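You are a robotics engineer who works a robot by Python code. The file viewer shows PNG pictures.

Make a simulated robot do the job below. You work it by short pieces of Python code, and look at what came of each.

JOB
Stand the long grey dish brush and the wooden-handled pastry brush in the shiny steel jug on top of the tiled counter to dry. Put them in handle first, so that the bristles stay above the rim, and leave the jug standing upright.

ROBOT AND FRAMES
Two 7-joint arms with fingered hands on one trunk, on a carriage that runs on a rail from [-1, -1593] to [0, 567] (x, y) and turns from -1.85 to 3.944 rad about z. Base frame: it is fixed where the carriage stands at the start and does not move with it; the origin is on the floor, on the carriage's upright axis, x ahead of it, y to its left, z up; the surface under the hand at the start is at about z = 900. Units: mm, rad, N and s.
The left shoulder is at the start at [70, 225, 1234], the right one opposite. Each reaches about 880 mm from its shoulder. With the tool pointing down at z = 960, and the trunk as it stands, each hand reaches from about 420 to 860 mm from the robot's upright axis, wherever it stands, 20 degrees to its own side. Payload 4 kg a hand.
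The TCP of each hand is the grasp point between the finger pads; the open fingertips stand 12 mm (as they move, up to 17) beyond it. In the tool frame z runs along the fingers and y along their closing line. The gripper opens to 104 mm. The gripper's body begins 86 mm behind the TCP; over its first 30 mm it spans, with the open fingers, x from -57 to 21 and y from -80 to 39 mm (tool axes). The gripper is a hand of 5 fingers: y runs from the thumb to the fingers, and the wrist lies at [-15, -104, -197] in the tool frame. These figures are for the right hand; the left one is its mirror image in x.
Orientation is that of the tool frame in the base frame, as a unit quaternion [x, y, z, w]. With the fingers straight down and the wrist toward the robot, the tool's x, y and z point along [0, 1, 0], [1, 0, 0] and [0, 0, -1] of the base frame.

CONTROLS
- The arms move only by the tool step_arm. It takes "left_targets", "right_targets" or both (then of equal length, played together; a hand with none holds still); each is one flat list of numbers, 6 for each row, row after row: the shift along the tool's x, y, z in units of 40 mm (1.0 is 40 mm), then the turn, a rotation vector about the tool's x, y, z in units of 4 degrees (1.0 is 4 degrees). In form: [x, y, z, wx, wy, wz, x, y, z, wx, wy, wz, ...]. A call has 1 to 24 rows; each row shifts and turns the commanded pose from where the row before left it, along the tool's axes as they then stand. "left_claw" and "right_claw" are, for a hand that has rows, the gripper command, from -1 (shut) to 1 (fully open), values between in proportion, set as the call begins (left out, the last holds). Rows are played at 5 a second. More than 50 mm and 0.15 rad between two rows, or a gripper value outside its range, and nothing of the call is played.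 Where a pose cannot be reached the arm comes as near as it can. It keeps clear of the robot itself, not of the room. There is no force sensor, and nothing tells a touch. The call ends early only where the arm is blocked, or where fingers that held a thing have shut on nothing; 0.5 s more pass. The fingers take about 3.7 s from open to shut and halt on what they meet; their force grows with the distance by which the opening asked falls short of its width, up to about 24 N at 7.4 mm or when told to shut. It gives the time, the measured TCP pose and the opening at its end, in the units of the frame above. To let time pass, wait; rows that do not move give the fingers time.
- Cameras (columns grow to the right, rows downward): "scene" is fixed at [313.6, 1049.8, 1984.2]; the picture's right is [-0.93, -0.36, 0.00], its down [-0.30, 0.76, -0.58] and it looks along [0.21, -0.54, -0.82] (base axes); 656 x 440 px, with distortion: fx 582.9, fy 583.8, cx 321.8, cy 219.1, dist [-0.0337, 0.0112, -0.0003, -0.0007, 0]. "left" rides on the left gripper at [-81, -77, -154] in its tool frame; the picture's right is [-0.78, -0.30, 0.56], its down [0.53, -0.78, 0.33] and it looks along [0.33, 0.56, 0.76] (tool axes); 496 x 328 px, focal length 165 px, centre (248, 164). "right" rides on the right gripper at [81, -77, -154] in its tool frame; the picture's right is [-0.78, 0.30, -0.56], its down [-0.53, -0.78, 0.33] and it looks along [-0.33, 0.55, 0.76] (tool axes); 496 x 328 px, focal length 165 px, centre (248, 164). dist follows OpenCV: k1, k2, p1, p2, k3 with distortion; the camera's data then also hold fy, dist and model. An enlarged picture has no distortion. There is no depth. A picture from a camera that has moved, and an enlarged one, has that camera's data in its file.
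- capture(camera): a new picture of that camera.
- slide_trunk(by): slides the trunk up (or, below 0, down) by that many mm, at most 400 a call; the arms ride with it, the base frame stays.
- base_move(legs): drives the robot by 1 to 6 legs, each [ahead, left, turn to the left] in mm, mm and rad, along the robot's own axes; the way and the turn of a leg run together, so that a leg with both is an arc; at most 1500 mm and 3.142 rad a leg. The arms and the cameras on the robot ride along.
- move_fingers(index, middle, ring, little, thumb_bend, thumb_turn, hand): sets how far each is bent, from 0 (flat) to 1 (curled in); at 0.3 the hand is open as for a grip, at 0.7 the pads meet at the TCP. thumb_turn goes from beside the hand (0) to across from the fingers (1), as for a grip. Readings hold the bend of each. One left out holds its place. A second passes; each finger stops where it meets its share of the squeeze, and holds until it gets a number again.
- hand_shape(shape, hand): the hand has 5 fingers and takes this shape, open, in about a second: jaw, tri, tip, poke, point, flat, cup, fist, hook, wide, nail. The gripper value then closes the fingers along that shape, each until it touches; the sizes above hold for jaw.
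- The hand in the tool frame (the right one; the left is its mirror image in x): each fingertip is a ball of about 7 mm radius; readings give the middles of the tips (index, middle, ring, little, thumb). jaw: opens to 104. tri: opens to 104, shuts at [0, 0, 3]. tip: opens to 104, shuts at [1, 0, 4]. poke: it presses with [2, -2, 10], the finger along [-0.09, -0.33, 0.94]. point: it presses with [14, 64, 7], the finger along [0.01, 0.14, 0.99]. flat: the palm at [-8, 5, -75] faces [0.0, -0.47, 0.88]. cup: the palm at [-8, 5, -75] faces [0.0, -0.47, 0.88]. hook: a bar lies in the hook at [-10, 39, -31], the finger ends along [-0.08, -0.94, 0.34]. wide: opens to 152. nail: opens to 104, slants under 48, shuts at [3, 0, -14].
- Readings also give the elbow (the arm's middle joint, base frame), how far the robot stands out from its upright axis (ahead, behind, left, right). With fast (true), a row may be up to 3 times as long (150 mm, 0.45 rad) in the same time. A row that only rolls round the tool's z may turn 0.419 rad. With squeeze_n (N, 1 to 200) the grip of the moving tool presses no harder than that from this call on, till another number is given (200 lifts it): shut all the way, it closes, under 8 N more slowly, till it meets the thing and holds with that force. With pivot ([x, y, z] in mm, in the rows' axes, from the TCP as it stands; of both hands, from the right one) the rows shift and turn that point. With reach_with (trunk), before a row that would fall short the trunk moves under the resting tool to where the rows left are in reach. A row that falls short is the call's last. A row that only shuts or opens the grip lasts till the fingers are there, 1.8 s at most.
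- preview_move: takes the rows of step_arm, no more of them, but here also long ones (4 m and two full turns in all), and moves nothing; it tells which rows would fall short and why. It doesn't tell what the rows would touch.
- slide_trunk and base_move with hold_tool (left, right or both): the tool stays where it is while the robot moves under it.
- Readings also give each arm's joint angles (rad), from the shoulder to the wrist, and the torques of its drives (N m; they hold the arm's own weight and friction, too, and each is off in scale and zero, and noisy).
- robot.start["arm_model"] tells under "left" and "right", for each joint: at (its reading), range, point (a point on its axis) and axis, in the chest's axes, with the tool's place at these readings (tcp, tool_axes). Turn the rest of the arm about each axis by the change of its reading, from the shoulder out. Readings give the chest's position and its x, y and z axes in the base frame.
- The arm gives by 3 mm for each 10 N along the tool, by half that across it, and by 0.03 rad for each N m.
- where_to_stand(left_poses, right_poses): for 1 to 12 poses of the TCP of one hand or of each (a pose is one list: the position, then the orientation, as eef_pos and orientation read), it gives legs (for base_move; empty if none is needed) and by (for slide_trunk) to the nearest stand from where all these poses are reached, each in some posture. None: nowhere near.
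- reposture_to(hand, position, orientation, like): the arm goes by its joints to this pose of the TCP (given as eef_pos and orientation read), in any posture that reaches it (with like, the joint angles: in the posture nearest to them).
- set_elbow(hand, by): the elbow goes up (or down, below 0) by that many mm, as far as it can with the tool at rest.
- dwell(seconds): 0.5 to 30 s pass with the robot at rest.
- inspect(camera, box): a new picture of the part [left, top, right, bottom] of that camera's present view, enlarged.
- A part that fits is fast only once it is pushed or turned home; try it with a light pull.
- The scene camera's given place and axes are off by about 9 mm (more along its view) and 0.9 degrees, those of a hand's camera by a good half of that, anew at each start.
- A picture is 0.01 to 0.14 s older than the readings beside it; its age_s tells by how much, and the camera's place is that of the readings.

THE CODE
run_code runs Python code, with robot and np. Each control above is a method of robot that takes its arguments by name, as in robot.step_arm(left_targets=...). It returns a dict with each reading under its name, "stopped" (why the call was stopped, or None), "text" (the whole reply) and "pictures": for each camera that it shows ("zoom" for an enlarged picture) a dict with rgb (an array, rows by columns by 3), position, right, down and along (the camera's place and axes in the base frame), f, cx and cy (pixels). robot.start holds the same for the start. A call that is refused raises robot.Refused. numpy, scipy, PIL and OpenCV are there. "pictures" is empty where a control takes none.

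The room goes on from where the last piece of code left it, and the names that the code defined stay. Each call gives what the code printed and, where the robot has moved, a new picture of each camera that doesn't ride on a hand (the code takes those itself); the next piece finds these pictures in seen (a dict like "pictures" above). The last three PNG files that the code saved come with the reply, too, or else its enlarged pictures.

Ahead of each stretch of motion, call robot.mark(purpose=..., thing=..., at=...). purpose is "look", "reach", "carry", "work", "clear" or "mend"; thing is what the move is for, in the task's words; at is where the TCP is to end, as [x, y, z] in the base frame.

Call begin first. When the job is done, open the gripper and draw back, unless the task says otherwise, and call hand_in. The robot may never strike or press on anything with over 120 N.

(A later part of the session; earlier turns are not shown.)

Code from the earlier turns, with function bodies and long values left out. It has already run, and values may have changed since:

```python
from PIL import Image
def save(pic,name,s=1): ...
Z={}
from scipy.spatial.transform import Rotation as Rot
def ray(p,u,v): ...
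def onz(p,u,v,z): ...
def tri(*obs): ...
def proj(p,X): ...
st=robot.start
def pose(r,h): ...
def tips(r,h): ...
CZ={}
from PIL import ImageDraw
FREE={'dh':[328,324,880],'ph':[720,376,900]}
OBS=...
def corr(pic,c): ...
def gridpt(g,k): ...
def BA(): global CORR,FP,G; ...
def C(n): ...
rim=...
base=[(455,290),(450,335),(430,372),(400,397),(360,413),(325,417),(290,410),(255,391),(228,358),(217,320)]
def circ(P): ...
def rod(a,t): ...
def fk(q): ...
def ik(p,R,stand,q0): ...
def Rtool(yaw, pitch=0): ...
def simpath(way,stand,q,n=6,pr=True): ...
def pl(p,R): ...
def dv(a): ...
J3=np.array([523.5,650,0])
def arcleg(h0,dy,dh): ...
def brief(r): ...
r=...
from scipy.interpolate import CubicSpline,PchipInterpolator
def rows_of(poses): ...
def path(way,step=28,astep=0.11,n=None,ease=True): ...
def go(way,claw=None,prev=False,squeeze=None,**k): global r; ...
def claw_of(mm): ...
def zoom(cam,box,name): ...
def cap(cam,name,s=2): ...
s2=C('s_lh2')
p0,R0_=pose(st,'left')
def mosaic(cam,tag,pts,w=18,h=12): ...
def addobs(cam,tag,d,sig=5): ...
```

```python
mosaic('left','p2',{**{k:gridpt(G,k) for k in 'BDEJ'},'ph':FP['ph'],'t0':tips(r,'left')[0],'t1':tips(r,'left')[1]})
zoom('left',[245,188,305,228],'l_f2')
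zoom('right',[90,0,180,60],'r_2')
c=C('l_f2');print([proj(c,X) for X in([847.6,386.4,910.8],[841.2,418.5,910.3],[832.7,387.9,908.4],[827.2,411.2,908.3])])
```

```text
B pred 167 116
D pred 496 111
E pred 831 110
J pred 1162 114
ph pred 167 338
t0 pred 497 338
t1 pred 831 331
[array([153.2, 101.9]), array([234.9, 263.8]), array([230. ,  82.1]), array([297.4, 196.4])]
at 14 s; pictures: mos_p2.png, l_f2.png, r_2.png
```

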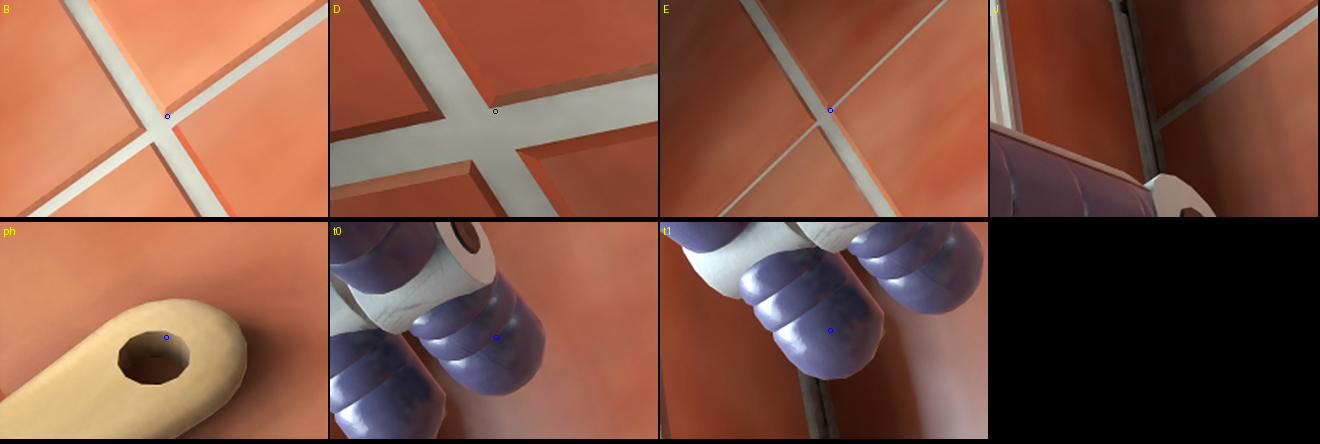

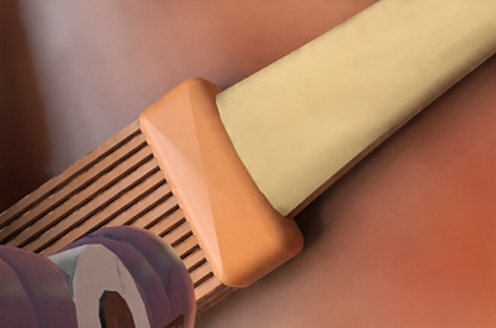

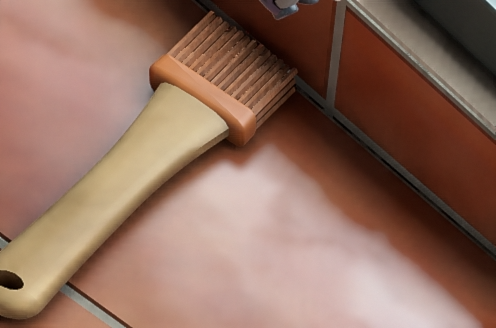

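```python
addobs('left','p2',{'B':(159,124),'D':(482,134),'E':(825,117),'J':(1157,122),'ph':(153,358)})
k=496/328
OBS+=[('left',CZ['p2','t0'],tips(r,'left')[0],((498-330)*k,(346-222)*k),10),('left',CZ['p2','t1'],tips(r,'left')[1],((833-660)*k,(329-222)*k),10)]
FREE.update({'f1':[847.6,386.4,910.8],'f2':[841.2,418.5,910.3],'h1':[832.7,387.9,908.4],'h2':[827.2,411.2,908.3]})
for key,a,b,c_,d in[('f1',(429,139),(313,238),(255,102),(142,119)),('f2',(365,316),(133,119),(160,208),(226,279)),('h1',(516,185),(256,265),(275,147),(217,96)),('h2',(476,319),(119,179),(206,221),(285,215))]:
    OBS+=[('scene',Z['s_ferr'],key,a,6),('right',Z['r_ferr'],key,b,4),('left',Z['l_ferr'],key,c_,5),('left',Z['l_f2'],key,d,4)]
BA()
```

```text
scene [9.9 3.  5.5] [0.85, 0.59, -0.46]
left [-0.7  3.6 10. ] [-0.21, 0.16, 0.11]
right [-5.5  1.1 -4.3] [0.33, 0.19, 0.02]
grid [ 515.5  186.3  898.    -0.   200.3  300.1 -198.   381.7] -0.289439361774619 sd [0.4 0.5 0.9 0.  0.4 0.5 0.7 0.9]
{'dh': array([317.4, 331.6, 913.2]), 'ph': array([697.4, 370.9, 907.8]), 'f1': array([851.9, 387.5, 908.8]), 'f2': array([845.1, 419.7, 908.3]), 'h1': array([836.7, 388.8, 906.7]), 'h2': array([831.4, 412.5, 906.1])}
[[-0.5  0.  -0.3 -1.  -0.1  0.6 -0.1 -0.4 -0.5  0.6  0.5 -0.1  0.   0.1  0.3 -0.1 -0.5  0.   0.4 -0.2  0.4  0.3  0.8  0.8  1.2  0.8 -0.4  0.2 -1.2
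  -0.2 -0.6 -0.2 -0.2  0.1 -0.8  0.3 -0.1  0.4 -0.3 -0.4  0.6  0.2  0.1 -0.2 -0.3 -0.1  0.1  0.9  1.  -0.1  0.8  0.6  0.4 -0.1 -0.2  0.1  0.1 -0.7
  -0.2  0.3 -0.5 -0.2 -0.7  0.3  0.3 -0.6  0.1 -0.2 -0.1 -0.5 -0.2]
 [ 0.3  0.4  0.3  0.7 -0.8 -0.  -0.3 -0.3 -0.1 -0.5 -0.3 -0.3  0.3 -0.6  0.2  0.5 -0.7  0.3 -0.3 -0.4 -0.1 -0.8 -1.1  0.4 -0.   0.5 -1.8  0.6  0.4
  -0.6  0.1 -0.3  1.   1.1  1.1  0.6 -0.3 -0.   0.1 -0.2  0.   0.4  0.1  0.3 -0.3  0.3  0.2 -0.9  1.1 -0.8 -0.2  0.5 -0.1 -0.9  0.6  0.2  0.1  0.2
  -0.3  0.2  0.3  0.1 -0.1  0.1  0.1 -0.1  0.1 -0.3  0.1  0.9 -0.4]] cost 24.41818708073737
at 14 s; pictures: none, as the robot has not moved
```

```python
robot.mark(purpose='reach',thing='wooden-handled pastry brush',at=[837,401,911])
go([([836.5,401.1,940],Rtool(6.5)),([837.1,401.2,911.5],Rtool(6.5))],step=16)
zoom('left',[200,130,320,260],'l_3');zoom('right',[100,0,175,50],'r_3')
print(tips(r,'left'))
```

```text
rows 7 max 13.7 0.004
t 15.9 stopped None L [835.7 400.1 920.7] x [0.993, 0.116, 0.002] z [0.002, 0.008, -1.0] gap 53.6 
  tips [[-9.5, 34.4, 4.1], [8.7, 34.0, 4.1], [24.9, -7.5, -55.7], [35.7, -9.1, -62.3], [1.2, -36.1, 3.1]] [0.49, 0.49, 0.95, 0.96, 0.5, 1.0] 
  q [0.934, 1.199, -0.913, 0.705, 2.0, -1.199, -1.272] tau [3.91, 4.84, 0.17, -0.84, -0.74, -0.16, -0.18] elbow [537.4, 590.3, 1164.2] 
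  base [1.2, 401.7, -0.889] [-2.3, 401.2, 1234.3] R [515.3, 37.8, 1097.7]
[[830.3 364.9 916.3]
 [848.3 367.4 916.4]
 [859.5 410.  976.5]
 [870.  412.8 983.2]
 [832.7 436.1 917.9]]
at 16 s; pictures: scene, l_3.png, r_3.png
```

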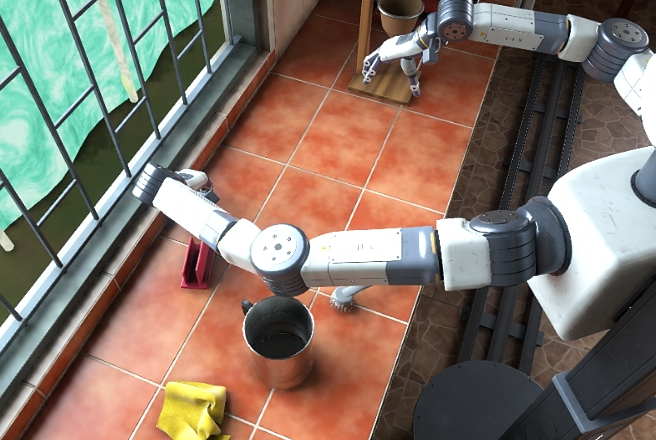

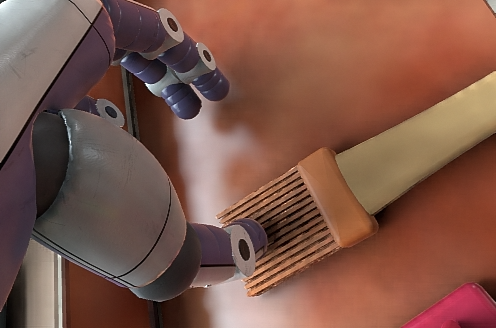

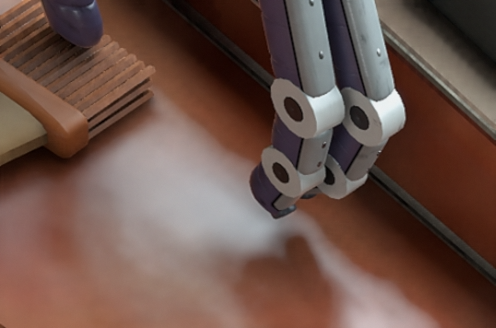

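```python
cap('left','l_4');zoom('right',[40,0,160,80],'r_4');zoom('left',[290,125,450,235],'l_4z')
```

```text
at 16 s; pictures: l_4.png, r_4.png, l_4z.png
```

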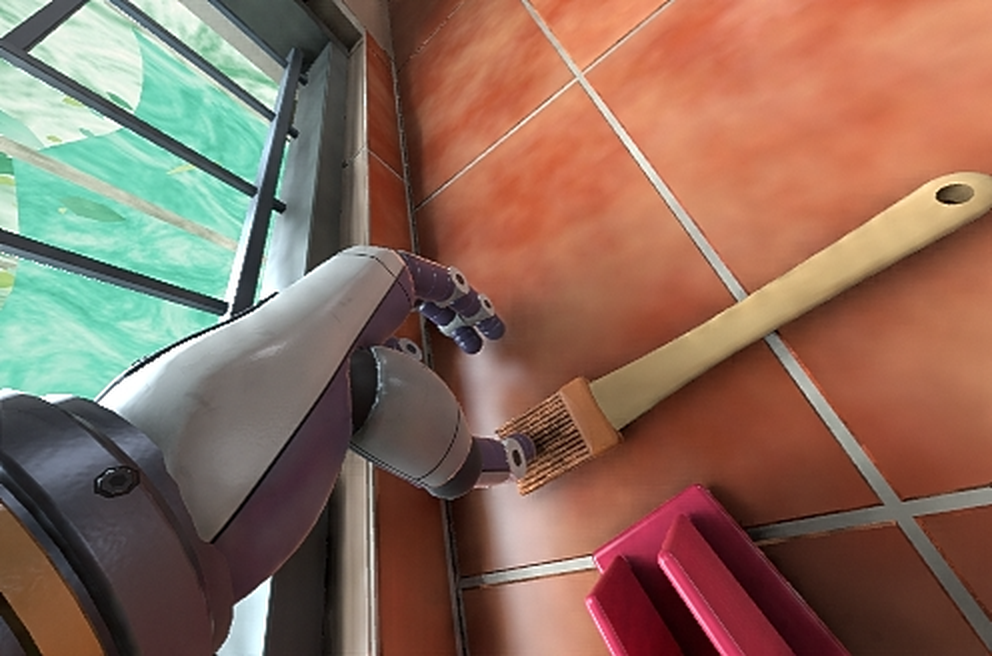

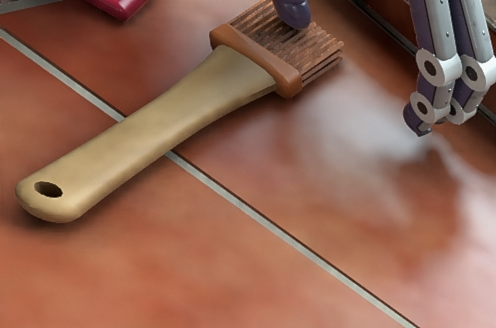

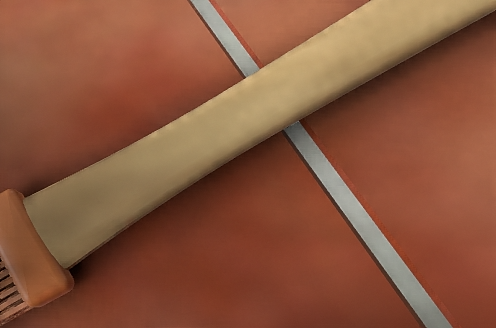

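```python
l3,l4,r4,l4z=C('l_3'),C('l_4'),C('r_4'),C('l_4z')
ph=tri((l4,955/2,194/2),(r4,48,188));print('hole',ph,onz(l4,955/2,194/2,907.8))
print('h1',tri((l3,336,155),(r4,275,81)),onz(l3,336,155,906.5),'h2',tri((l3,371,214),(r4,221,45)),onz(l3,371,214,906.3))
print('f1',tri((l3,298,165),(r4,300,73)),onz(l3,298,165,908.6),'f2',tri((l3,340,245),(r4,229,24)),onz(l3,340,245,908.4))
l2=C('l_2')
print('rack',tri((l4,683/2,517/2),(l2,675/2,507/2)),tri((l4,625/2,558/2),(l2,636/2,537/2)),tri((l4,660/2,553/2),(l2,664/2,523/2)),tri((l4,590/2,598/2),(l2,620/2,556/2)),tri((l4,698/2,485/2),(l2,688/2,484/2)),tri((l4,594/2,556/2),(l2,617/2,535/2)))
print('D',onz(l4,897/2,510/2,898),gridpt(G,'D'))
```

```text
hole (array([652.6, 402.4, 911.8]), [0.9, 0.9]) [649.4 401.4 907.8]
h1 (array([791.1, 413.5, 907.9]), [1.0, 1.0]) [790.5 413.7 906.5] h2 (array([787.3, 437.7, 907.6]), [1.4, 1.4]) [786.4 438.4 906.3]
f1 (array([806.7, 411.8, 909.2]), [1.0, 1.0]) [806.  412.3 908.6] f2 (array([801.6, 444.4, 909.2]), [1.6, 1.6]) [800.5 445.3 908.4]
rack (array([770.3, 472.3, 953.5]), [1.8, 1.8]) (array([813.3, 488. , 877.4]), [1.5, 1.5]) (array([777.3, 477.6, 959.3]), [0.9, 0.9]) (array([806.9, 488.1, 942.3]), [0.7, 0.7]) (array([758.1, 465. , 994.4]), [0.5, 0.5]) (array([819. , 483. , 898.1]), [0.8, 0.8])
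D [715.9 485.9 898. ] [717.4 485.4 898. ]
at 16 s; pictures: none, as the robot has not moved
```

```python
robot.mark(purpose='mend',thing='wooden-handled pastry brush',at=[795,426.5,940])
p,R=pose(r,'left')
go([(p+[-1,0.5,22],R),([815,413,947],Rtool(5.5)),([794.5,426,946],Rtool(4.5))],claw=claw_of(48),step=14)
zoom('left',[215,140,315,250],'l_5');zoom('right',[55,0,145,60],'r_5');cap('left','l_5f',1.5)
print(tips(r,'left'))
```

```text
rows 6 max 16.0 0.014
t 17.6 stopped None L [795.6 426.3 934.9] x [0.997, 0.076, -0.004] z [-0.004, -0.002, -1.0] gap 46.3 
  tips [[-8.6, 31.3, 4.0], [8.5, 31.3, 3.6], [25.4, -7.4, -54.9], [37.2, -8.0, -61.8], [-0.2, -31.6, 3.4]] [0.52, 0.52, 0.95, 0.96, 0.52, 1.0] 
  q [0.726, 1.415, -0.881, 1.025, 2.169, -1.107, -1.239] tau [9.92, 12.15, 7.43, -0.36, 0.58, 0.05, -0.06] elbow [514.7, 655.4, 1194.1] 
  base [1.2, 401.7, -0.889] [-0.3, 401.6, 1232.7] R [517.9, 38.1, 1096.1]
[[789.4 394.4 931. ]
 [806.4 395.7 931.3]
 [820.6 435.7 989.7]
 [832.3 437.2 996.5]
 [793.  457.8 931.4]]
at 18 s; pictures: scene, l_5.png, r_5.png, l_5f.png
```

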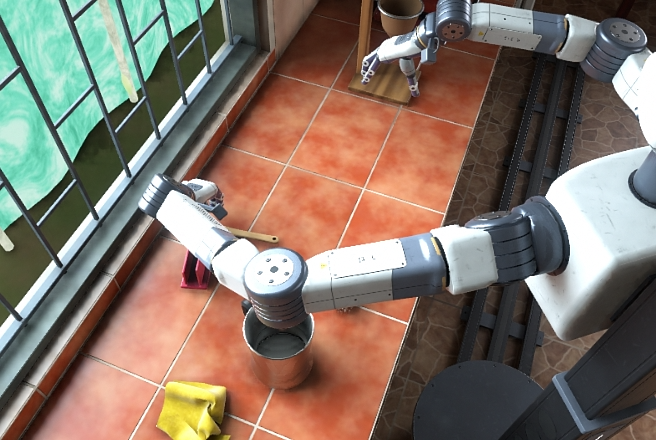

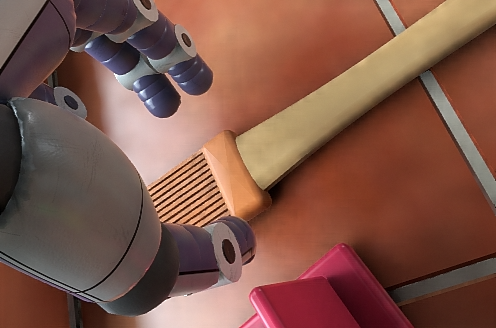

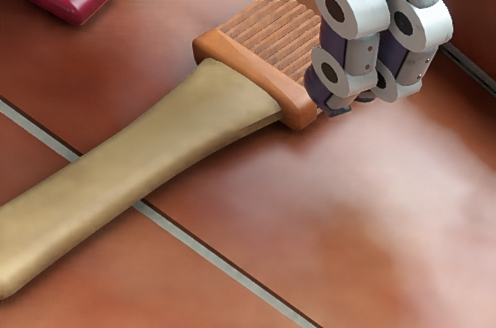

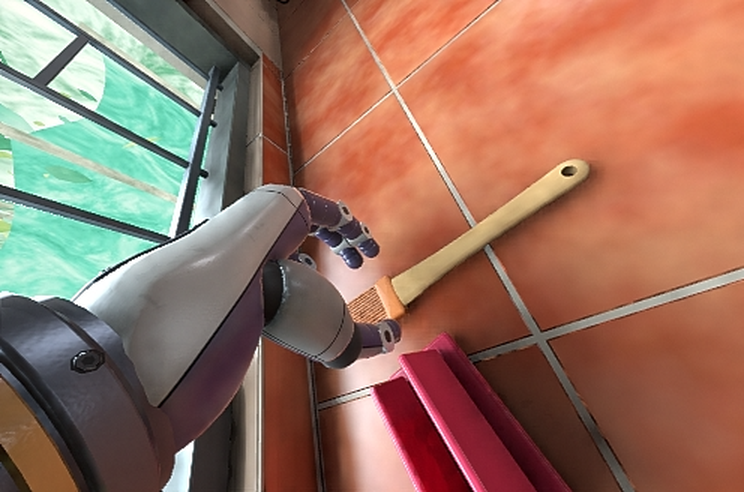

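```python
l5,r5,l5f=C('l_5'),C('r_5'),C('l_5f')
print('h1',tri((l5,236,138),(r5,281,108)),onz(l5,236,138,906.5),'h2',tri((l5,264,189),(r5,206,60)),onz(l5,264,189,906.3))
print('f1',tri((l5,202,149),(r5,316,95)),onz(l5,202,149,908.6))
print('hole',onz(l5f,569/1.5,171/1.5,907.8),'D',onz(l5f,539/1.5,337/1.5,898),gridpt(G,'D'))
print([proj(l5,t) for t in tips(r,'left')[[0,1,4]]],[proj(r5,t) for t in tips(r,'left')[[0,1]]])
print('rack base corner',onz(l5,343,244,905))
```

```text
h1 (array([792.1, 412.9, 906.1]), [0.6, 0.6]) [791.3 413.5 906.5] h2 (array([787.7, 437.4, 905.6]), [0.9, 0.9]) [786.6 438.1 906.3]
f1 (array([808.2, 411.1, 908.2]), [0.8, 0.8]) [807.1 411.8 908.6]
hole [650.1 402.9 907.8] D [715.5 485.7 898. ] [717.4 485.4 898. ]
[array([196.6,  79.5]), array([163.8, 101.2]), array([232.1, 240.7])] [array([319.6,  86.8]), array([348.4,  71.4])]
rack base corner [765.5 466.5 905. ]
at 18 s; pictures: none, as the robot has not moved
```

```python
robot.mark(purpose='reach',thing='wooden-handled pastry brush',at=[795,427,911])
go([([795.1,426.7,911.0],Rtool(4.2))],step=9)
zoom('left',[215,140,315,250],'l_6');zoom('right',[75,0,135,40],'r_6')
print(tips(r,'left'))
```

```text
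rows 4 max 8.0 0.002
t 18.9 stopped None L [794.9 426.3 912.7] x [0.997, 0.076, -0.004] z [-0.004, -0.002, -1.0] gap 46.3 
  tips [[-8.6, 31.3, 4.0], [8.5, 31.3, 3.6], [25.4, -7.4, -54.9], [37.2, -8.0, -61.8], [-0.2, -31.6, 3.4]] [0.52, 0.52, 0.95, 0.96, 0.52, 1.0] 
  q [0.688, 1.389, -0.883, 0.998, 2.194, -1.075, -1.279] tau [9.09, 12.84, 6.92, 0.07, 0.71, 0.24, -0.07] elbow [516.8, 651.3, 1183.0] 
  base [1.2, 401.7, -0.889] [-0.6, 401.5, 1232.7] R [517.7, 38.0, 1096.3]
[[788.7 394.4 908.8]
 [805.7 395.7 909.1]
 [819.9 435.7 967.5]
 [831.6 437.2 974.3]
 [792.3 457.8 909.2]]
at 19 s; pictures: scene, l_6.png, r_6.png
```

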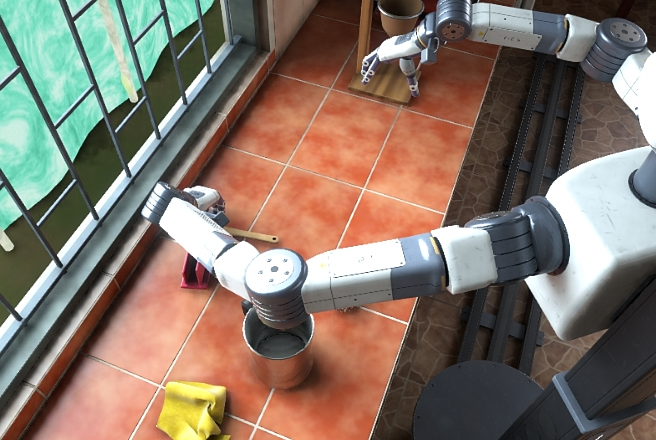

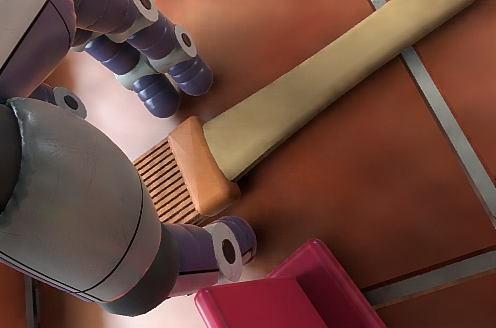

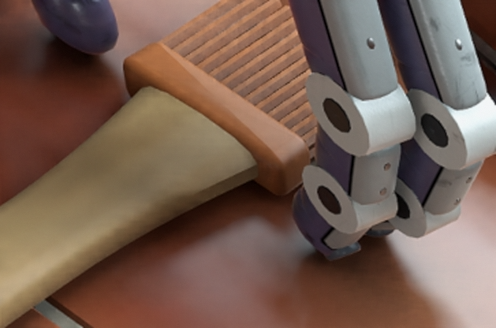

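```python
p,R=pose(r,'left')
go([(p+[-1.2,0,-2.6],R)],n=1)
print(tips(r,'left')[[0,1,4]])
r=robot.step_arm(left_targets=[0]*6,left_claw=-1,squeeze_n=12);brief(r)
zoom('left',[215,140,315,250],'l_7');zoom('right',[75,0,135,40],'r_7');cap('left','l_7f',1.5)
print(tips(r,'left')[[0,1,4]])
```

```text
rows 1 max 2.9 0.0
t 19.5 stopped None L [792.4 427.6 912. ] x [0.997, 0.076, -0.002] z [-0.002, -0.004, -1.0] gap 47.4 
  tips [[-8.6, 31.3, 4.0], [8.5, 31.3, 3.6], [25.4, -7.4, -54.9], [37.2, -8.0, -61.8], [1.8, -32.1, 2.7]] [0.52, 0.52, 0.95, 0.96, 0.52, 1.0] 
  q [0.681, 1.393, -0.883, 1.004, 2.197, -1.068, -1.281] tau [7.35, 11.77, 5.17, -0.04, 0.15, -0.01, -0.01] elbow [511.4, 652.1, 1184.9] 
  base [1.2, 401.7, -0.889] [-0.5, 402.4, 1234.1] R [517.7, 39.1, 1097.1]
[[786.2 395.7 908.1]
 [803.2 397.  908.5]
 [791.8 459.7 909.2]]
t 21.9 stopped None L [792.3 428.5 911.9] x [0.997, 0.076, -0.004] z [-0.004, -0.0, -1.0] gap 27.2 
  tips [[-7.6, 14.7, 4.4], [9.4, 19.3, 3.1], [25.7, -8.4, -62.1], [36.3, -7.4, -67.5], [0.0, -26.6, 2.8]] [0.64, 0.61, 0.99, 1.0, 0.56, 1.0] 
  q [0.681, 1.395, -0.885, 1.004, 2.196, -1.07, -1.279] tau [8.37, 10.62, 5.6, -0.03, 0.35, 0.16, -0.05] elbow [511.4, 652.1, 1184.9] 
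  base [1.2, 401.7, -0.889] [-0.5, 402.6, 1234.0] R [517.7, 39.3, 1097.1]
[[785.8 413.3 907.5]
 [803.1 410.  908.8]
 [790.3 455.  909.1]]
at 22 s; pictures: scene, l_7.png, r_7.png, l_7f.png
```

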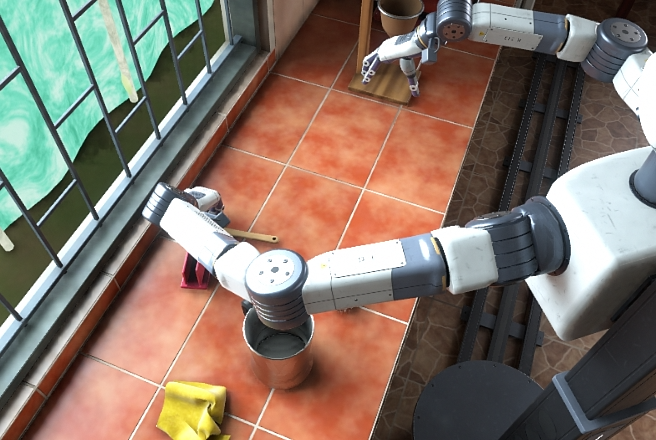

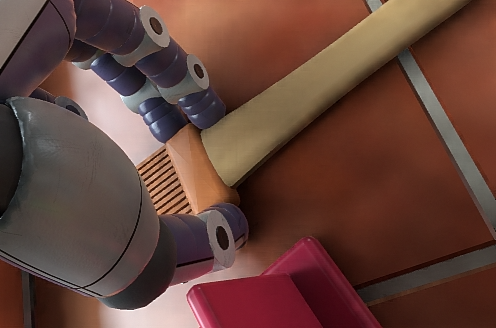

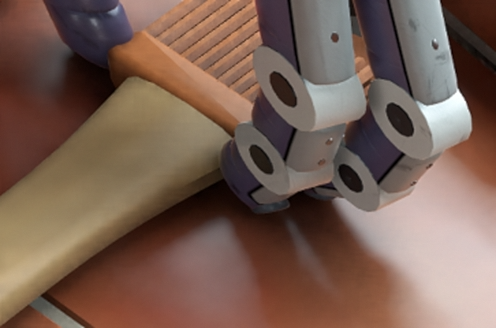

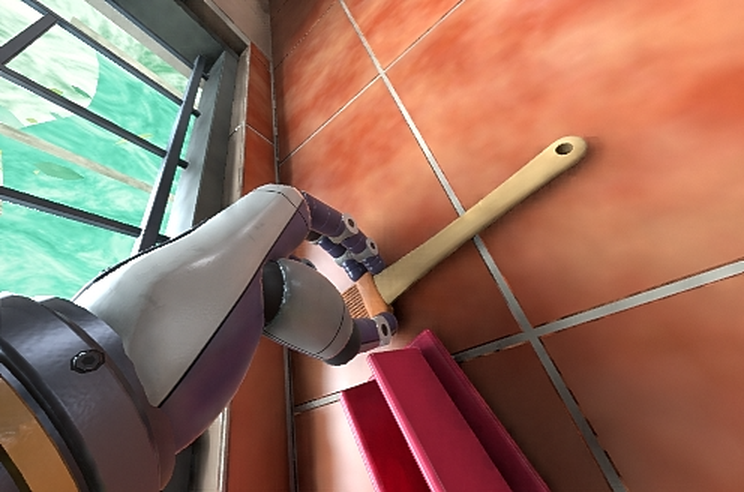

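```python
robot.mark(purpose='carry',thing='wooden-handled pastry brush',at=[780,424,1000])
p,R=pose(r,'left');Gp=(p,R)
hole_t0=R.inv().apply(onz(C('l_7f'),564/1.5,148/1.5,907.8)-p);print('hole in tool',hole_t0)
go([(p+[0,-2,20],R),([780,424,1000],R)],step=16)
zoom('left',[215,140,315,250],'l_8');cap('left','l_8f',1.5)
```

```text
hole in tool [-141.6   14.8    4.7]
rows 7 max 15.1 0.0
t 23.8 stopped None L [780.6 422.2 998. ] x [0.997, 0.074, -0.006] z [-0.006, -0.004, -1.0] gap 27.0 
  tips [[-7.6, 14.7, 4.4], [9.4, 19.3, 3.1], [24.0, -5.1, -64.6], [36.2, -5.6, -70.9], [0.4, -26.7, 3.1]] [0.64, 0.61, 1.0, 1.0, 0.57, 1.0] 
  q [0.759, 1.511, -0.822, 1.168, 2.129, -1.159, -1.105] tau [9.36, 11.84, 8.28, -0.47, 0.69, 0.19, 0.0] elbow [501.5, 674.5, 1219.6] 
  base [1.2, 401.7, -0.889] [0.0, 399.5, 1233.6] R [518.5, 38.6, 1096.3]
at 24 s; pictures: scene, l_8.png, l_8f.png
```

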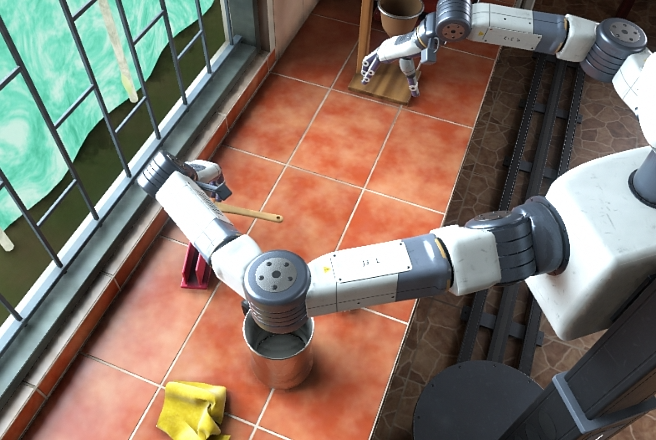

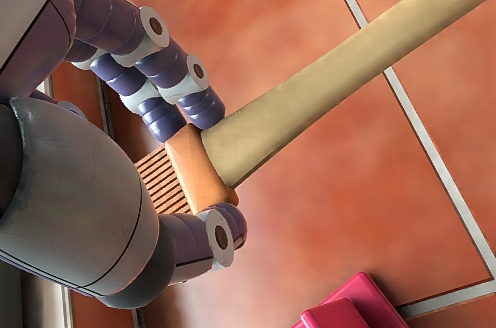

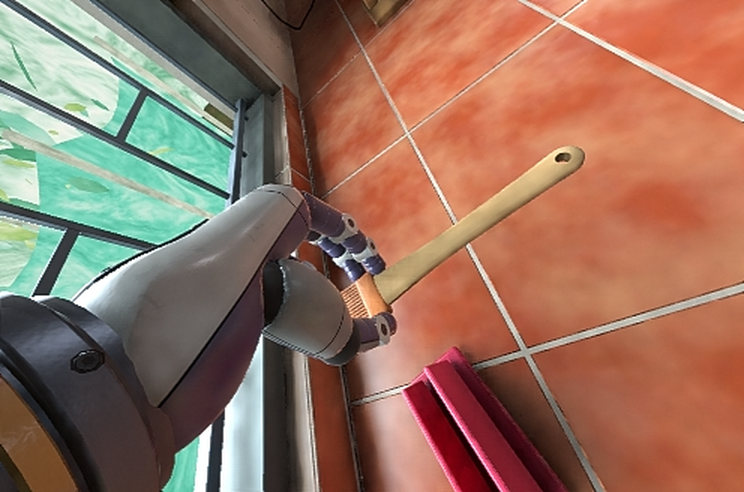

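```python
zoom('scene',[215,185,300,242],'s_8');zoom('left',[345,88,405,128],'l_8e')
sj=C('s_jug')
for z in (899,902,905):print('base',z,circ([onz(sj,u,v,z) for u,v in base]))
for z in (1040,1045,1050):print('rim',z,circ([onz(sj,u,v,z) for u,v in rim]))
lj=C('l_jug')
for z in(1042,1046,1050):
    c_,r_,_=circ([onz(sj,u,v,z) for u,v in rim]);print('rim from left',z,r_,[np.linalg.norm(onz(lj,u,v,z)[:2]-c_).round(1) for u,v in[(107,88),(115,108)]])
q=np.array(r['left_joint angles']);mid=([660,500,1190],Rtool(-8,50))
q=simpath([pose(r,'left'),mid],(401,-0.889,1234.7),q,n=5)
for h2 in(0,8):
    q2=q.copy()
    for hh in np.linspace(-51,h2,6): q2,e,P=ik(mid[0],mid[1],(401,np.radians(hh),1234.7),q2)
    d1,d2=-28,60;print(h2)
    simpath([mid,(J3+15*dv(d1)+[0,0,1230],Rtool(d1-6,80)),(J3+42*dv(d1)+[0,0,1056],Rtool(d1-6,75)),(J3-10*dv(d1)+[0,0,1110],Rtool(d1,65)),([440,490,1080],Rtool(35,20)),([425,452,938],Rtool(48,-10)),([425,470,1100],Rtool(52,20)),(J3+20*dv(90)+[0,0,1250],Rtool(d2,65)),(J3+50*dv(90)+[0,0,1080],Rtool(d2,58))],(401,np.radians(h2),1234.7),q2,n=4)
```

```text
base 899 (array([525.8, 651.6]), np.float64(60.656421271631196), np.float64(0.2633130131363812))
base 902 (array([525.2, 652.7]), np.float64(60.4877679230308), np.float64(0.2625808792507915))
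base 905 (array([524.6, 653.8]), np.float64(60.31911457444263), np.float64(0.2618487453651265))
rim 1040 (array([526.9, 649. ]), np.float64(62.3719156955034), np.float64(0.3162564051011317))
rim 1045 (array([525.7, 651.1]), np.float64(62.03942661535606), np.float64(0.31457052131752344))
rim 1050 (array([524.6, 653.3]), np.float64(61.70693753520454), np.float64(0.31288463753396234))
rim from left 1042 62.238920063447765 [np.float64(55.5), np.float64(53.2)]
rim from left 1046 61.97292879932008 [np.float64(59.1), np.float64(57.9)]
rim from left 1050 61.70693753520454 [np.float64(63.1), np.float64(62.9)]
   [ 660  500 1190] err 0.0 margin 0.27 [1.53, 2.29, -1.24, 2.13, 1.95, -0.8, -1.33] elbow [ 294.  820. 1249.] wrist [ 534.  623. 1328.]
0
   [ 536.7  643.  1230. ] err 0.0 margin 0.56 [0.6, 1.1, -0.17, 1.87, 2.3, -1.06, -2.28] elbow [ 176.  927. 1115.] wrist [ 436.  837. 1279.]
   [ 560.6  630.3 1056. ] err 0.0 margin 0.57 [0.32, 0.72, -0.02, 1.75, 1.95, -1.26, -2.43] elbow [169. 851. 999.] wrist [ 464.  821. 1122.]
   [ 514.7  654.7 1110. ] err 0.0 margin 0.54 [0.28, 0.88, 0.11, 1.97, 1.9, -1.27, -2.03] elbow [ 149.  889. 1033.] wrist [ 411.  828. 1207.]
   [ 440  490 1080] err 0.0 margin 0.08 [0.97, 0.59, -0.78, 2.39, 0.89, -1.74, 0.24] elbow [ 317.  805. 1084.] wrist [ 336.  545. 1271.]
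   [425 452 938] err 0.0 margin 0.15 [0.77, 0.75, -1.02, 2.2, 0.9, -1.2, 0.56] elbow [ 258.  845. 1054.] wrist [ 380.  558. 1130.]
   [ 425  470 1100] err 0.0 margin 0.12 [1.58, 0.61, -1.36, 2.39, 1.01, -1.66, 0.92] elbow [ 359.  805. 1242.] wrist [ 310.  492. 1291.]
   [ 523.5  670.  1250. ] err 0.0 margin 0.13 [2.14, 0.91, -1.77, 2.31, 0.78, -1.69, 0.36] elbow [ 262.  882. 1352.] wrist [ 347.  573. 1347.]
   [ 523.5  700.  1080. ] err 0.0 margin 0.13 [1.65, 1.07, -1.81, 2.37, 0.35, -1.56, 0.51] elbow [ 251.  914. 1245.] wrist [ 353.  614. 1197.]
8
   [ 536.7  643.  1230. ] err 0.0 margin 0.68 [0.84, 0.87, -0.38, 1.77, 2.19, -1.13, -2.24] elbow [ 182.  911. 1099.] wrist [ 436.  837. 1279.]
   [ 560.6  630.3 1056. ] err 0.0 margin 0.55 [0.53, 0.62, -0.26, 1.64, 1.92, -1.26, -2.45] elbow [ 167.  848. 1003.] wrist [ 464.  821. 1122.]
   [ 514.7  654.7 1110. ] err 0.0 margin 0.63 [0.54, 0.78, -0.19, 1.88, 1.86, -1.27, -2.04] elbow [ 147.  888. 1036.] wrist [ 411.  828. 1207.]
   [ 440  490 1080] err 0.0 margin 0.19 [1.05, 0.45, -0.9, 2.28, 0.88, -1.68, 0.19] elbow [ 293.  806. 1089.] wrist [ 336.  545. 1271.]
   [425 452 938] err 0.0 margin 0.27 [0.86, 0.58, -1.12, 2.09, 0.93, -1.2, 0.49] elbow [ 241.  836. 1051.] wrist [ 380.  558. 1130.]
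   [ 425  470 1100] err 0.0 margin 0.23 [1.6, 0.46, -1.39, 2.28, 1.0, -1.59, 0.86] elbow [ 329.  809. 1247.] wrist [ 310.  492. 1291.]
   [ 523.5  670.  1250. ] err 0.0 margin 0.24 [2.11, 0.72, -1.76, 2.2, 0.77, -1.6, 0.38] elbow [ 239.  874. 1368.] wrist [ 347.  573. 1347.]
   [ 523.5  700.  1080. ] err 0.0 margin 0.24 [1.67, 0.86, -1.81, 2.26, 0.37, -1.51, 0.52] elbow [ 238.  908. 1253.] wrist [ 353.  614. 1197.]
at 24 s; pictures: s_8.png, l_8e.png
```

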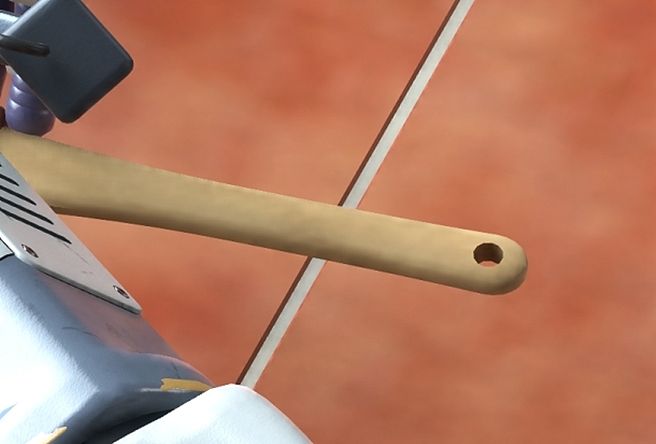

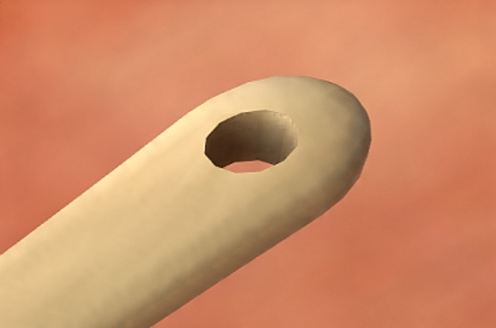

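```python
J3=np.array([525.2,652.4,0]);RIM=1048
p,R=pose(r,'left');X,e=tri((C('s_8'),488,254),(C('l_8e'),251,141));print('hole in tool',R.inv().apply(X-p),e)
robot.mark(purpose='carry',thing='wooden-handled pastry brush',at=[560,634,1052])
go([([735,460,1110],Rtool(0,20)),([650,530,1205],Rtool(-14,52))],step=26,astep=0.1)
if r['stopped'] is None and r['left_finger_gap']>20:
    r=robot.base_move(legs=[[0,0,float(np.radians(6)+0.889)]],hold_tool='both');brief(r)
cap('left','l_9f',2)
```

```text
hole in tool [-140.9   13.7   13.3] [0.5, 0.5]
rows 12 max 27.2 0.111
t 26.7 stopped None L [ 649.6  530.2 1203.9] x [0.594, -0.148, 0.791] z [0.768, -0.19, -0.612] gap 27.0 
  tips [[-7.6, 14.7, 4.4], [9.4, 19.3, 3.1], [24.0, -5.1, -64.6], [36.2, -5.6, -70.9], [0.4, -26.7, 3.1]] [0.64, 0.61, 1.0, 1.0, 0.57, 1.0] 
  q [1.422, 2.41, -1.216, 2.056, 2.323, -0.796, -1.745] tau [-4.04, 1.58, 7.81, -1.76, 0.36, 0.86, 0.02] elbow [256.1, 822.9, 1277.3] 
  base [1.2, 401.7, -0.889] [0.2, 399.4, 1233.5] R [518.6, 38.4, 1096.1]
t 35.2 stopped None L [ 649.   534.7 1202.8] x [0.596, -0.143, 0.79] z [0.769, -0.183, -0.613] gap 24.9 
  tips [[-9.0, 15.6, 3.8], [9.2, 19.2, 4.3], [24.3, -5.5, -65.7], [36.2, -5.6, -70.9], [0.4, -26.7, 3.1]] [0.63, 0.61, 1.0, 1.0, 0.58, 1.0] 
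  q [1.344, 0.609, -0.913, 1.566, 1.62, -1.059, -1.398] tau [19.56, -0.03, 7.92, 0.99, 0.27, 0.91, 0.0] elbow [307.4, 843.4, 1181.7] 
  base [-3.3, 399.7, 0.104] [-0.1, 399.5, 1234.0] R [520.7, 40.3, 1096.1]
at 35 s; pictures: scene, l_9f.png
```

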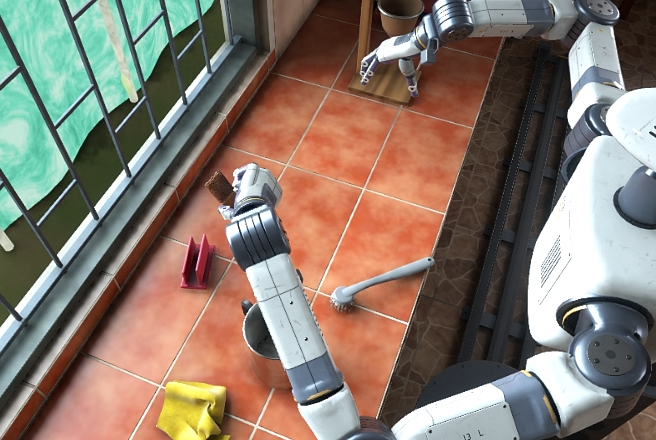

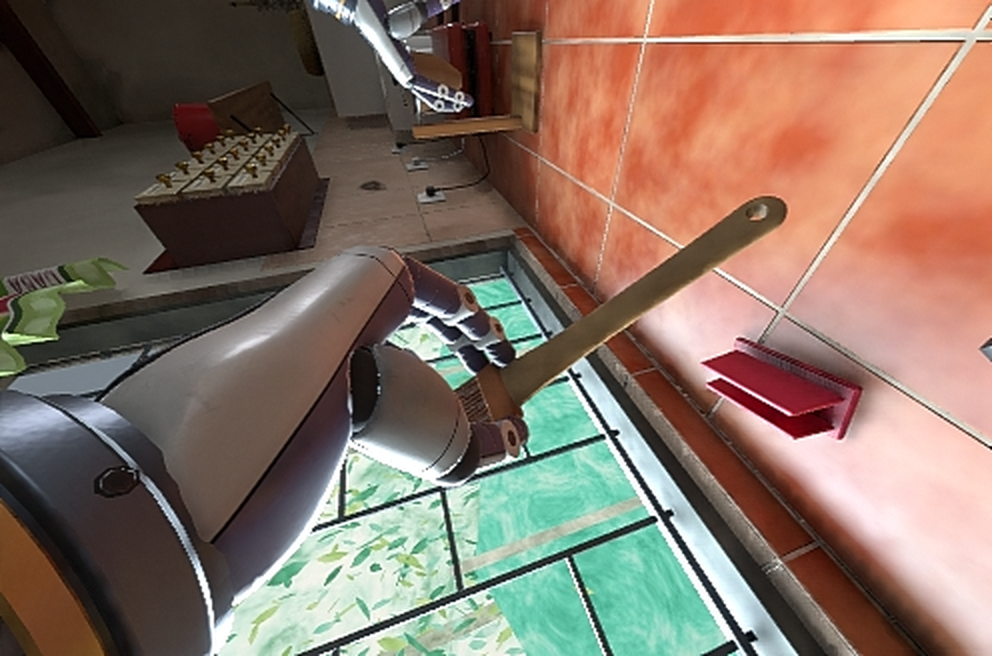

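```python
FER=np.array([4.5,-3.7,7.0])
def brush_in_tool(pic,u,v):
    p,R=pose(r,'left');o,d=ray(pic,u,v);o=R.inv().apply(o-p);d=R.inv().apply(d);c=FER-[0,0,4]
    b=d@(o-c);t=-b+np.sqrt(b*b-((o-c)@(o-c)-147**2));h=o+t*d;ax=(c-h)/147
    tip=h+[0,0,4]-12.5*ax;y=np.array([0,1.,0]);y-=ax*(y@ax);y/=np.linalg.norm(y)
    print('hole',h,'tip',tip,ax.round(3).tolist());return tip,Rot.from_matrix(np.c_[ax,y,np.cross(ax,y)])
zoom('left',[345,88,405,128],'l_9e')
TIP,RB=brush_in_tool(C('l_9f'),378.5,105.5)
def hold(tip,yaw,lean):
    R=Rtool(yaw,90-lean)*RB.inv();return (np.array(tip,float)-R.apply(TIP),R)
d1=-25
p,R=pose(r,'left');print('tip now',p+R.apply(TIP))
w1=hold(J3+12*dv(d1)+[0,0,1066],d1,11);print(w1[0])
w0=hold([545,612,1082],-19,20)
ps=go([w0,w1,hold(J3+14*dv(d1)+[0,0,902],d1,12)],prev=True)
robot.mark(purpose='carry',thing='wooden-handled pastry brush',at=[560,634,1052])
go([w0,w1],step=22,astep=0.09)
cap('left','l_10f',2);zoom('scene',[195,230,365,396],'s_10')
```

```text
hole [-141.9    9.2    6.8] tip [-154.3   10.2   11.1] [0.996, -0.087, -0.026]
tip now [ 563.2  544.7 1074. ]
[ 555.1  634.8 1219.4]
rows 12 max 40.1 0.122
every row is in reach
left fingertips at the last pose, as now bent (base frame): [[554.0, 619.0, 1045.0], [556.0, 612.0, 1062.0], [507.0, 659.0, 1096.0], [505.0, 660.0, 1109.0], [573.0, 654.0, 1058.0]]
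rows 8 max 21.6 0.077
t 37.3 stopped None L [ 555.6  633.7 1221. ] x [0.161, -0.165, 0.973] z [0.884, -0.414, -0.217] gap 25.0 
  tips [[-9.0, 15.6, 3.8], [9.2, 19.2, 4.3], [24.3, -5.5, -65.7], [36.2, -5.6, -70.9], [-0.6, -25.7, 3.0]] [0.63, 0.61, 1.0, 1.0, 0.56, 1.0] 
  q [0.906, 1.004, -0.525, 1.873, 2.073, -0.932, -2.136] tau [13.95, 5.08, 7.35, 0.8, 0.66, 0.93, -0.01] elbow [176.3, 927.6, 1129.9] 
  base [-3.3, 399.7, 0.104] [0.3, 401.0, 1234.5] R [521.0, 40.0, 1096.1]
at 37 s; pictures: scene, l_9e.png, l_10f.png, s_10.png
```

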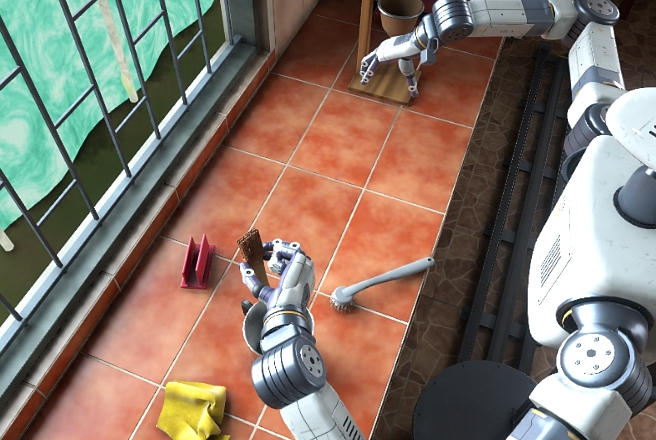

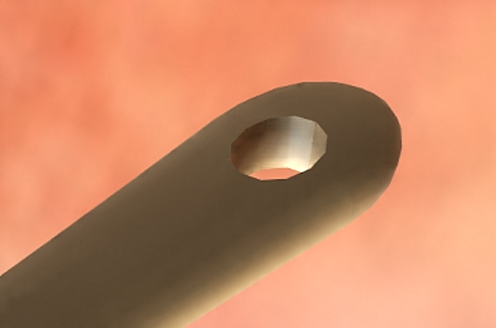

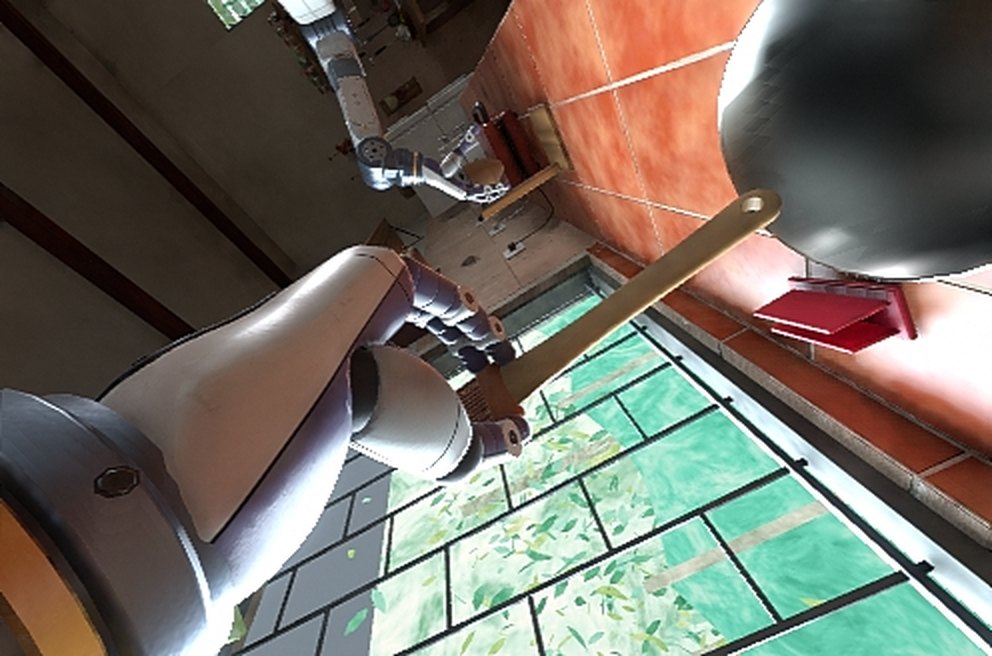

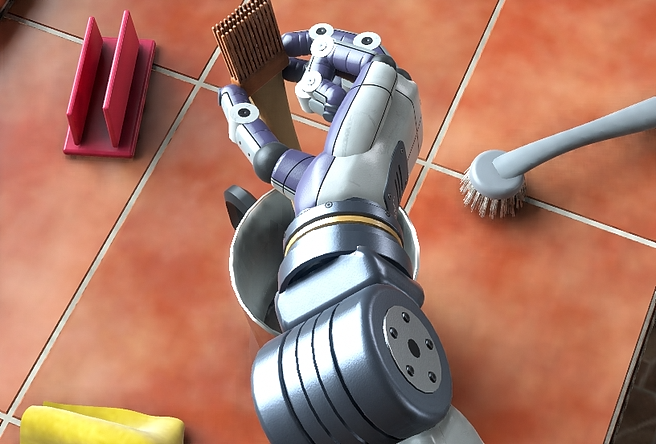

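```python
l10=C('l_10f')
rimL=[(763,2),(735,50),(720,100),(721,145),(733,180),(790,248),(840,271),(900,280),(950,277),(988,269)]
for z in(1044,1048,1052):print(z,circ([onz(l10,u/2,v/2,z) for u,v in rimL]))
zoom('left',[345,88,405,128],'l_10e');zoom('left',[220,165,280,215],'l_10g');zoom('scene',[228,222,300,290],'s_10g')
p,R=pose(r,'left')
def bp(s,y,z):return p+R.apply(TIP+RB.apply([s,y,z]))
for nm,X in(('f1',bp(167,16.4,-4)),('f2',bp(167,-16.4,-4)),('h1',bp(152,12,-2)),('h2',bp(152,-12,-2)),('b1',bp(210,17,-4)),('b2',bp(210,-17,-4))):print(nm,proj(C('l_10g'),X),proj(C('s_10g'),X))
print([proj(C('s_10g'),t) for t in tips(r,'left')])
```

```text
1044 (array([525.9, 648.5]), np.float64(64.03222254452376), np.float64(0.34953047813167076))
1048 (array([523.6, 652.1]), np.float64(62.214872907009294), np.float64(0.33961017453324754))
1052 (array([521.3, 655.7]), np.float64(60.397523269504816), np.float64(0.3296898709348258))
f1 [166.9 160.3] [325.4 170.6]
f2 [234.7 327.6] [216.4 252.8]
h1 [246.4 135.8] [318.3 218.5]
h2 [302.4 256.1] [239.7 278.3]
b1 [ -3.8 283.7] [290.2  44.8]
b2 [ 44.2 459.9] [172.4 131.2]
[array([348.1, 227.4]), array([347.8, 164. ]), array([449.6, 325.3]), array([457.8, 299.9]), array([206.7, 297.2])]
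at 37 s; pictures: l_10e.png, l_10g.png, s_10g.png
```

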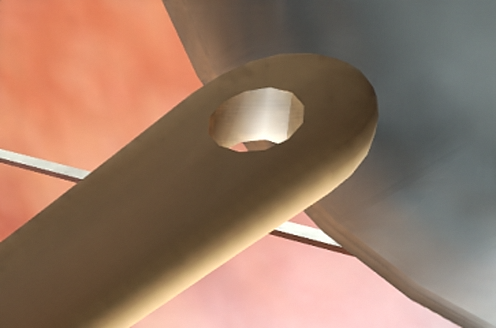

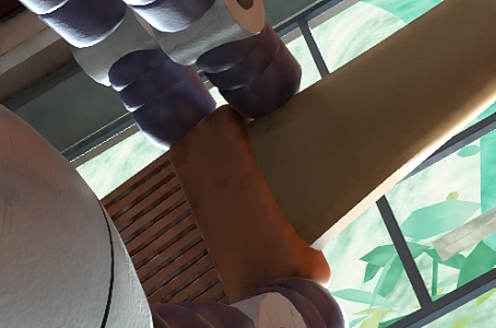

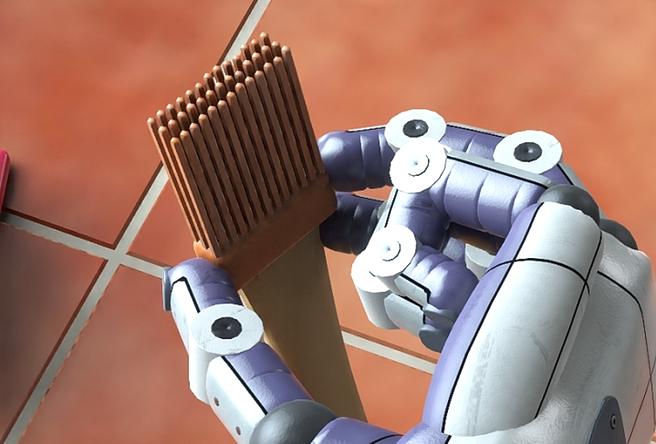

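```python
J3=np.array([524.2,652.4,0]);RIM=1048.5
TIP,RB=brush_in_tool(C('l_10e'),257,120)
# rough capsules of the hand's lower side (tool frame): a, b, radius
CAPS=[((-9,16,4),(-9,24,-14),7.5),((-9,24,-14),(-10,32,-38),8.5),((-10,32,-38),(-10,22,-80),9),((-10,20,-85),(-2,-30,-120),14),((0,-26,3),(0,-31,-20),9),((0,-31,-20),(0,-36,-48),11),((0,-36,-55),(0,-30,-90),19),((15,-50,-125),(15,-75,-160),37)]
def clear_jug(w):
    p,R=w;out=[]
    for a,b,rad in CAPS:
        X=p+R.apply(np.linspace(a,b,15));rr=np.linalg.norm(X[:,:2]-J3[:2],axis=1);dz=X[:,2]-RIM
        wall=60.3+np.minimum(dz,0)*0.1
        out.append(round(float((np.hypot(rr-wall,np.maximum(dz,0))-rad-1.5).min()),1))
    return out
for e,th in[(14,12),(15,11),(12,13),(18,10)]:
    print(e,th,clear_jug(hold(J3+e*dv(d1)+[0,0,902],d1,th)))
robot.mark(purpose='carry',thing='wooden-handled pastry brush',at=[559,633,1056])
go([hold(J3+12*dv(d1)+[0,0,960],d1,11),hold(J3+14*dv(d1)+[0,0,914],d1,11.5)],step=18)
cap('left','l_11f',2);zoom('scene',[205,262,365,396],'s_11')
```

```text
hole [-141.8   10.4    3.1] tip [-154.3   11.6    7.1] [0.995, -0.096, -0.001]
14 12 [5.9, 15.0, 6.1, -0.2, 3.9, 16.7, 7.8, 21.4]
15 11 [7.3, 16.0, 4.3, -2.0, 5.4, 17.7, 6.3, 21.2]
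12 13 [5.4, 14.6, 7.2, 1.0, 3.1, 16.2, 9.0, 22.2]
18 10 [6.8, 15.7, 3.8, -2.8, 5.4, 17.6, 5.2, 19.9]
rows 10 max 17.2 0.008
t 39.8 stopped None L [ 557.3  633.7 1065.4] x [0.135, -0.175, 0.975] z [0.889, -0.413, -0.197] gap 25.0 
  tips [[-9.0, 15.6, 3.8], [9.2, 19.2, 4.3], [24.3, -5.5, -65.7], [36.2, -5.6, -70.9], [-0.6, -25.7, 3.0]] [0.63, 0.61, 1.0, 1.0, 0.56, 1.0] 
  q [0.522, 0.955, -0.499, 1.833, 2.096, -0.815, -2.541] tau [13.19, 6.93, 7.27, 3.47, 0.68, 0.56, 0.07] elbow [134.0, 914.0, 1066.8] 
  base [-3.3, 399.7, 0.104] [0.1, 401.7, 1234.4] R [520.7, 40.3, 1096.1]
at 40 s; pictures: scene, l_11f.png, s_11.png
```

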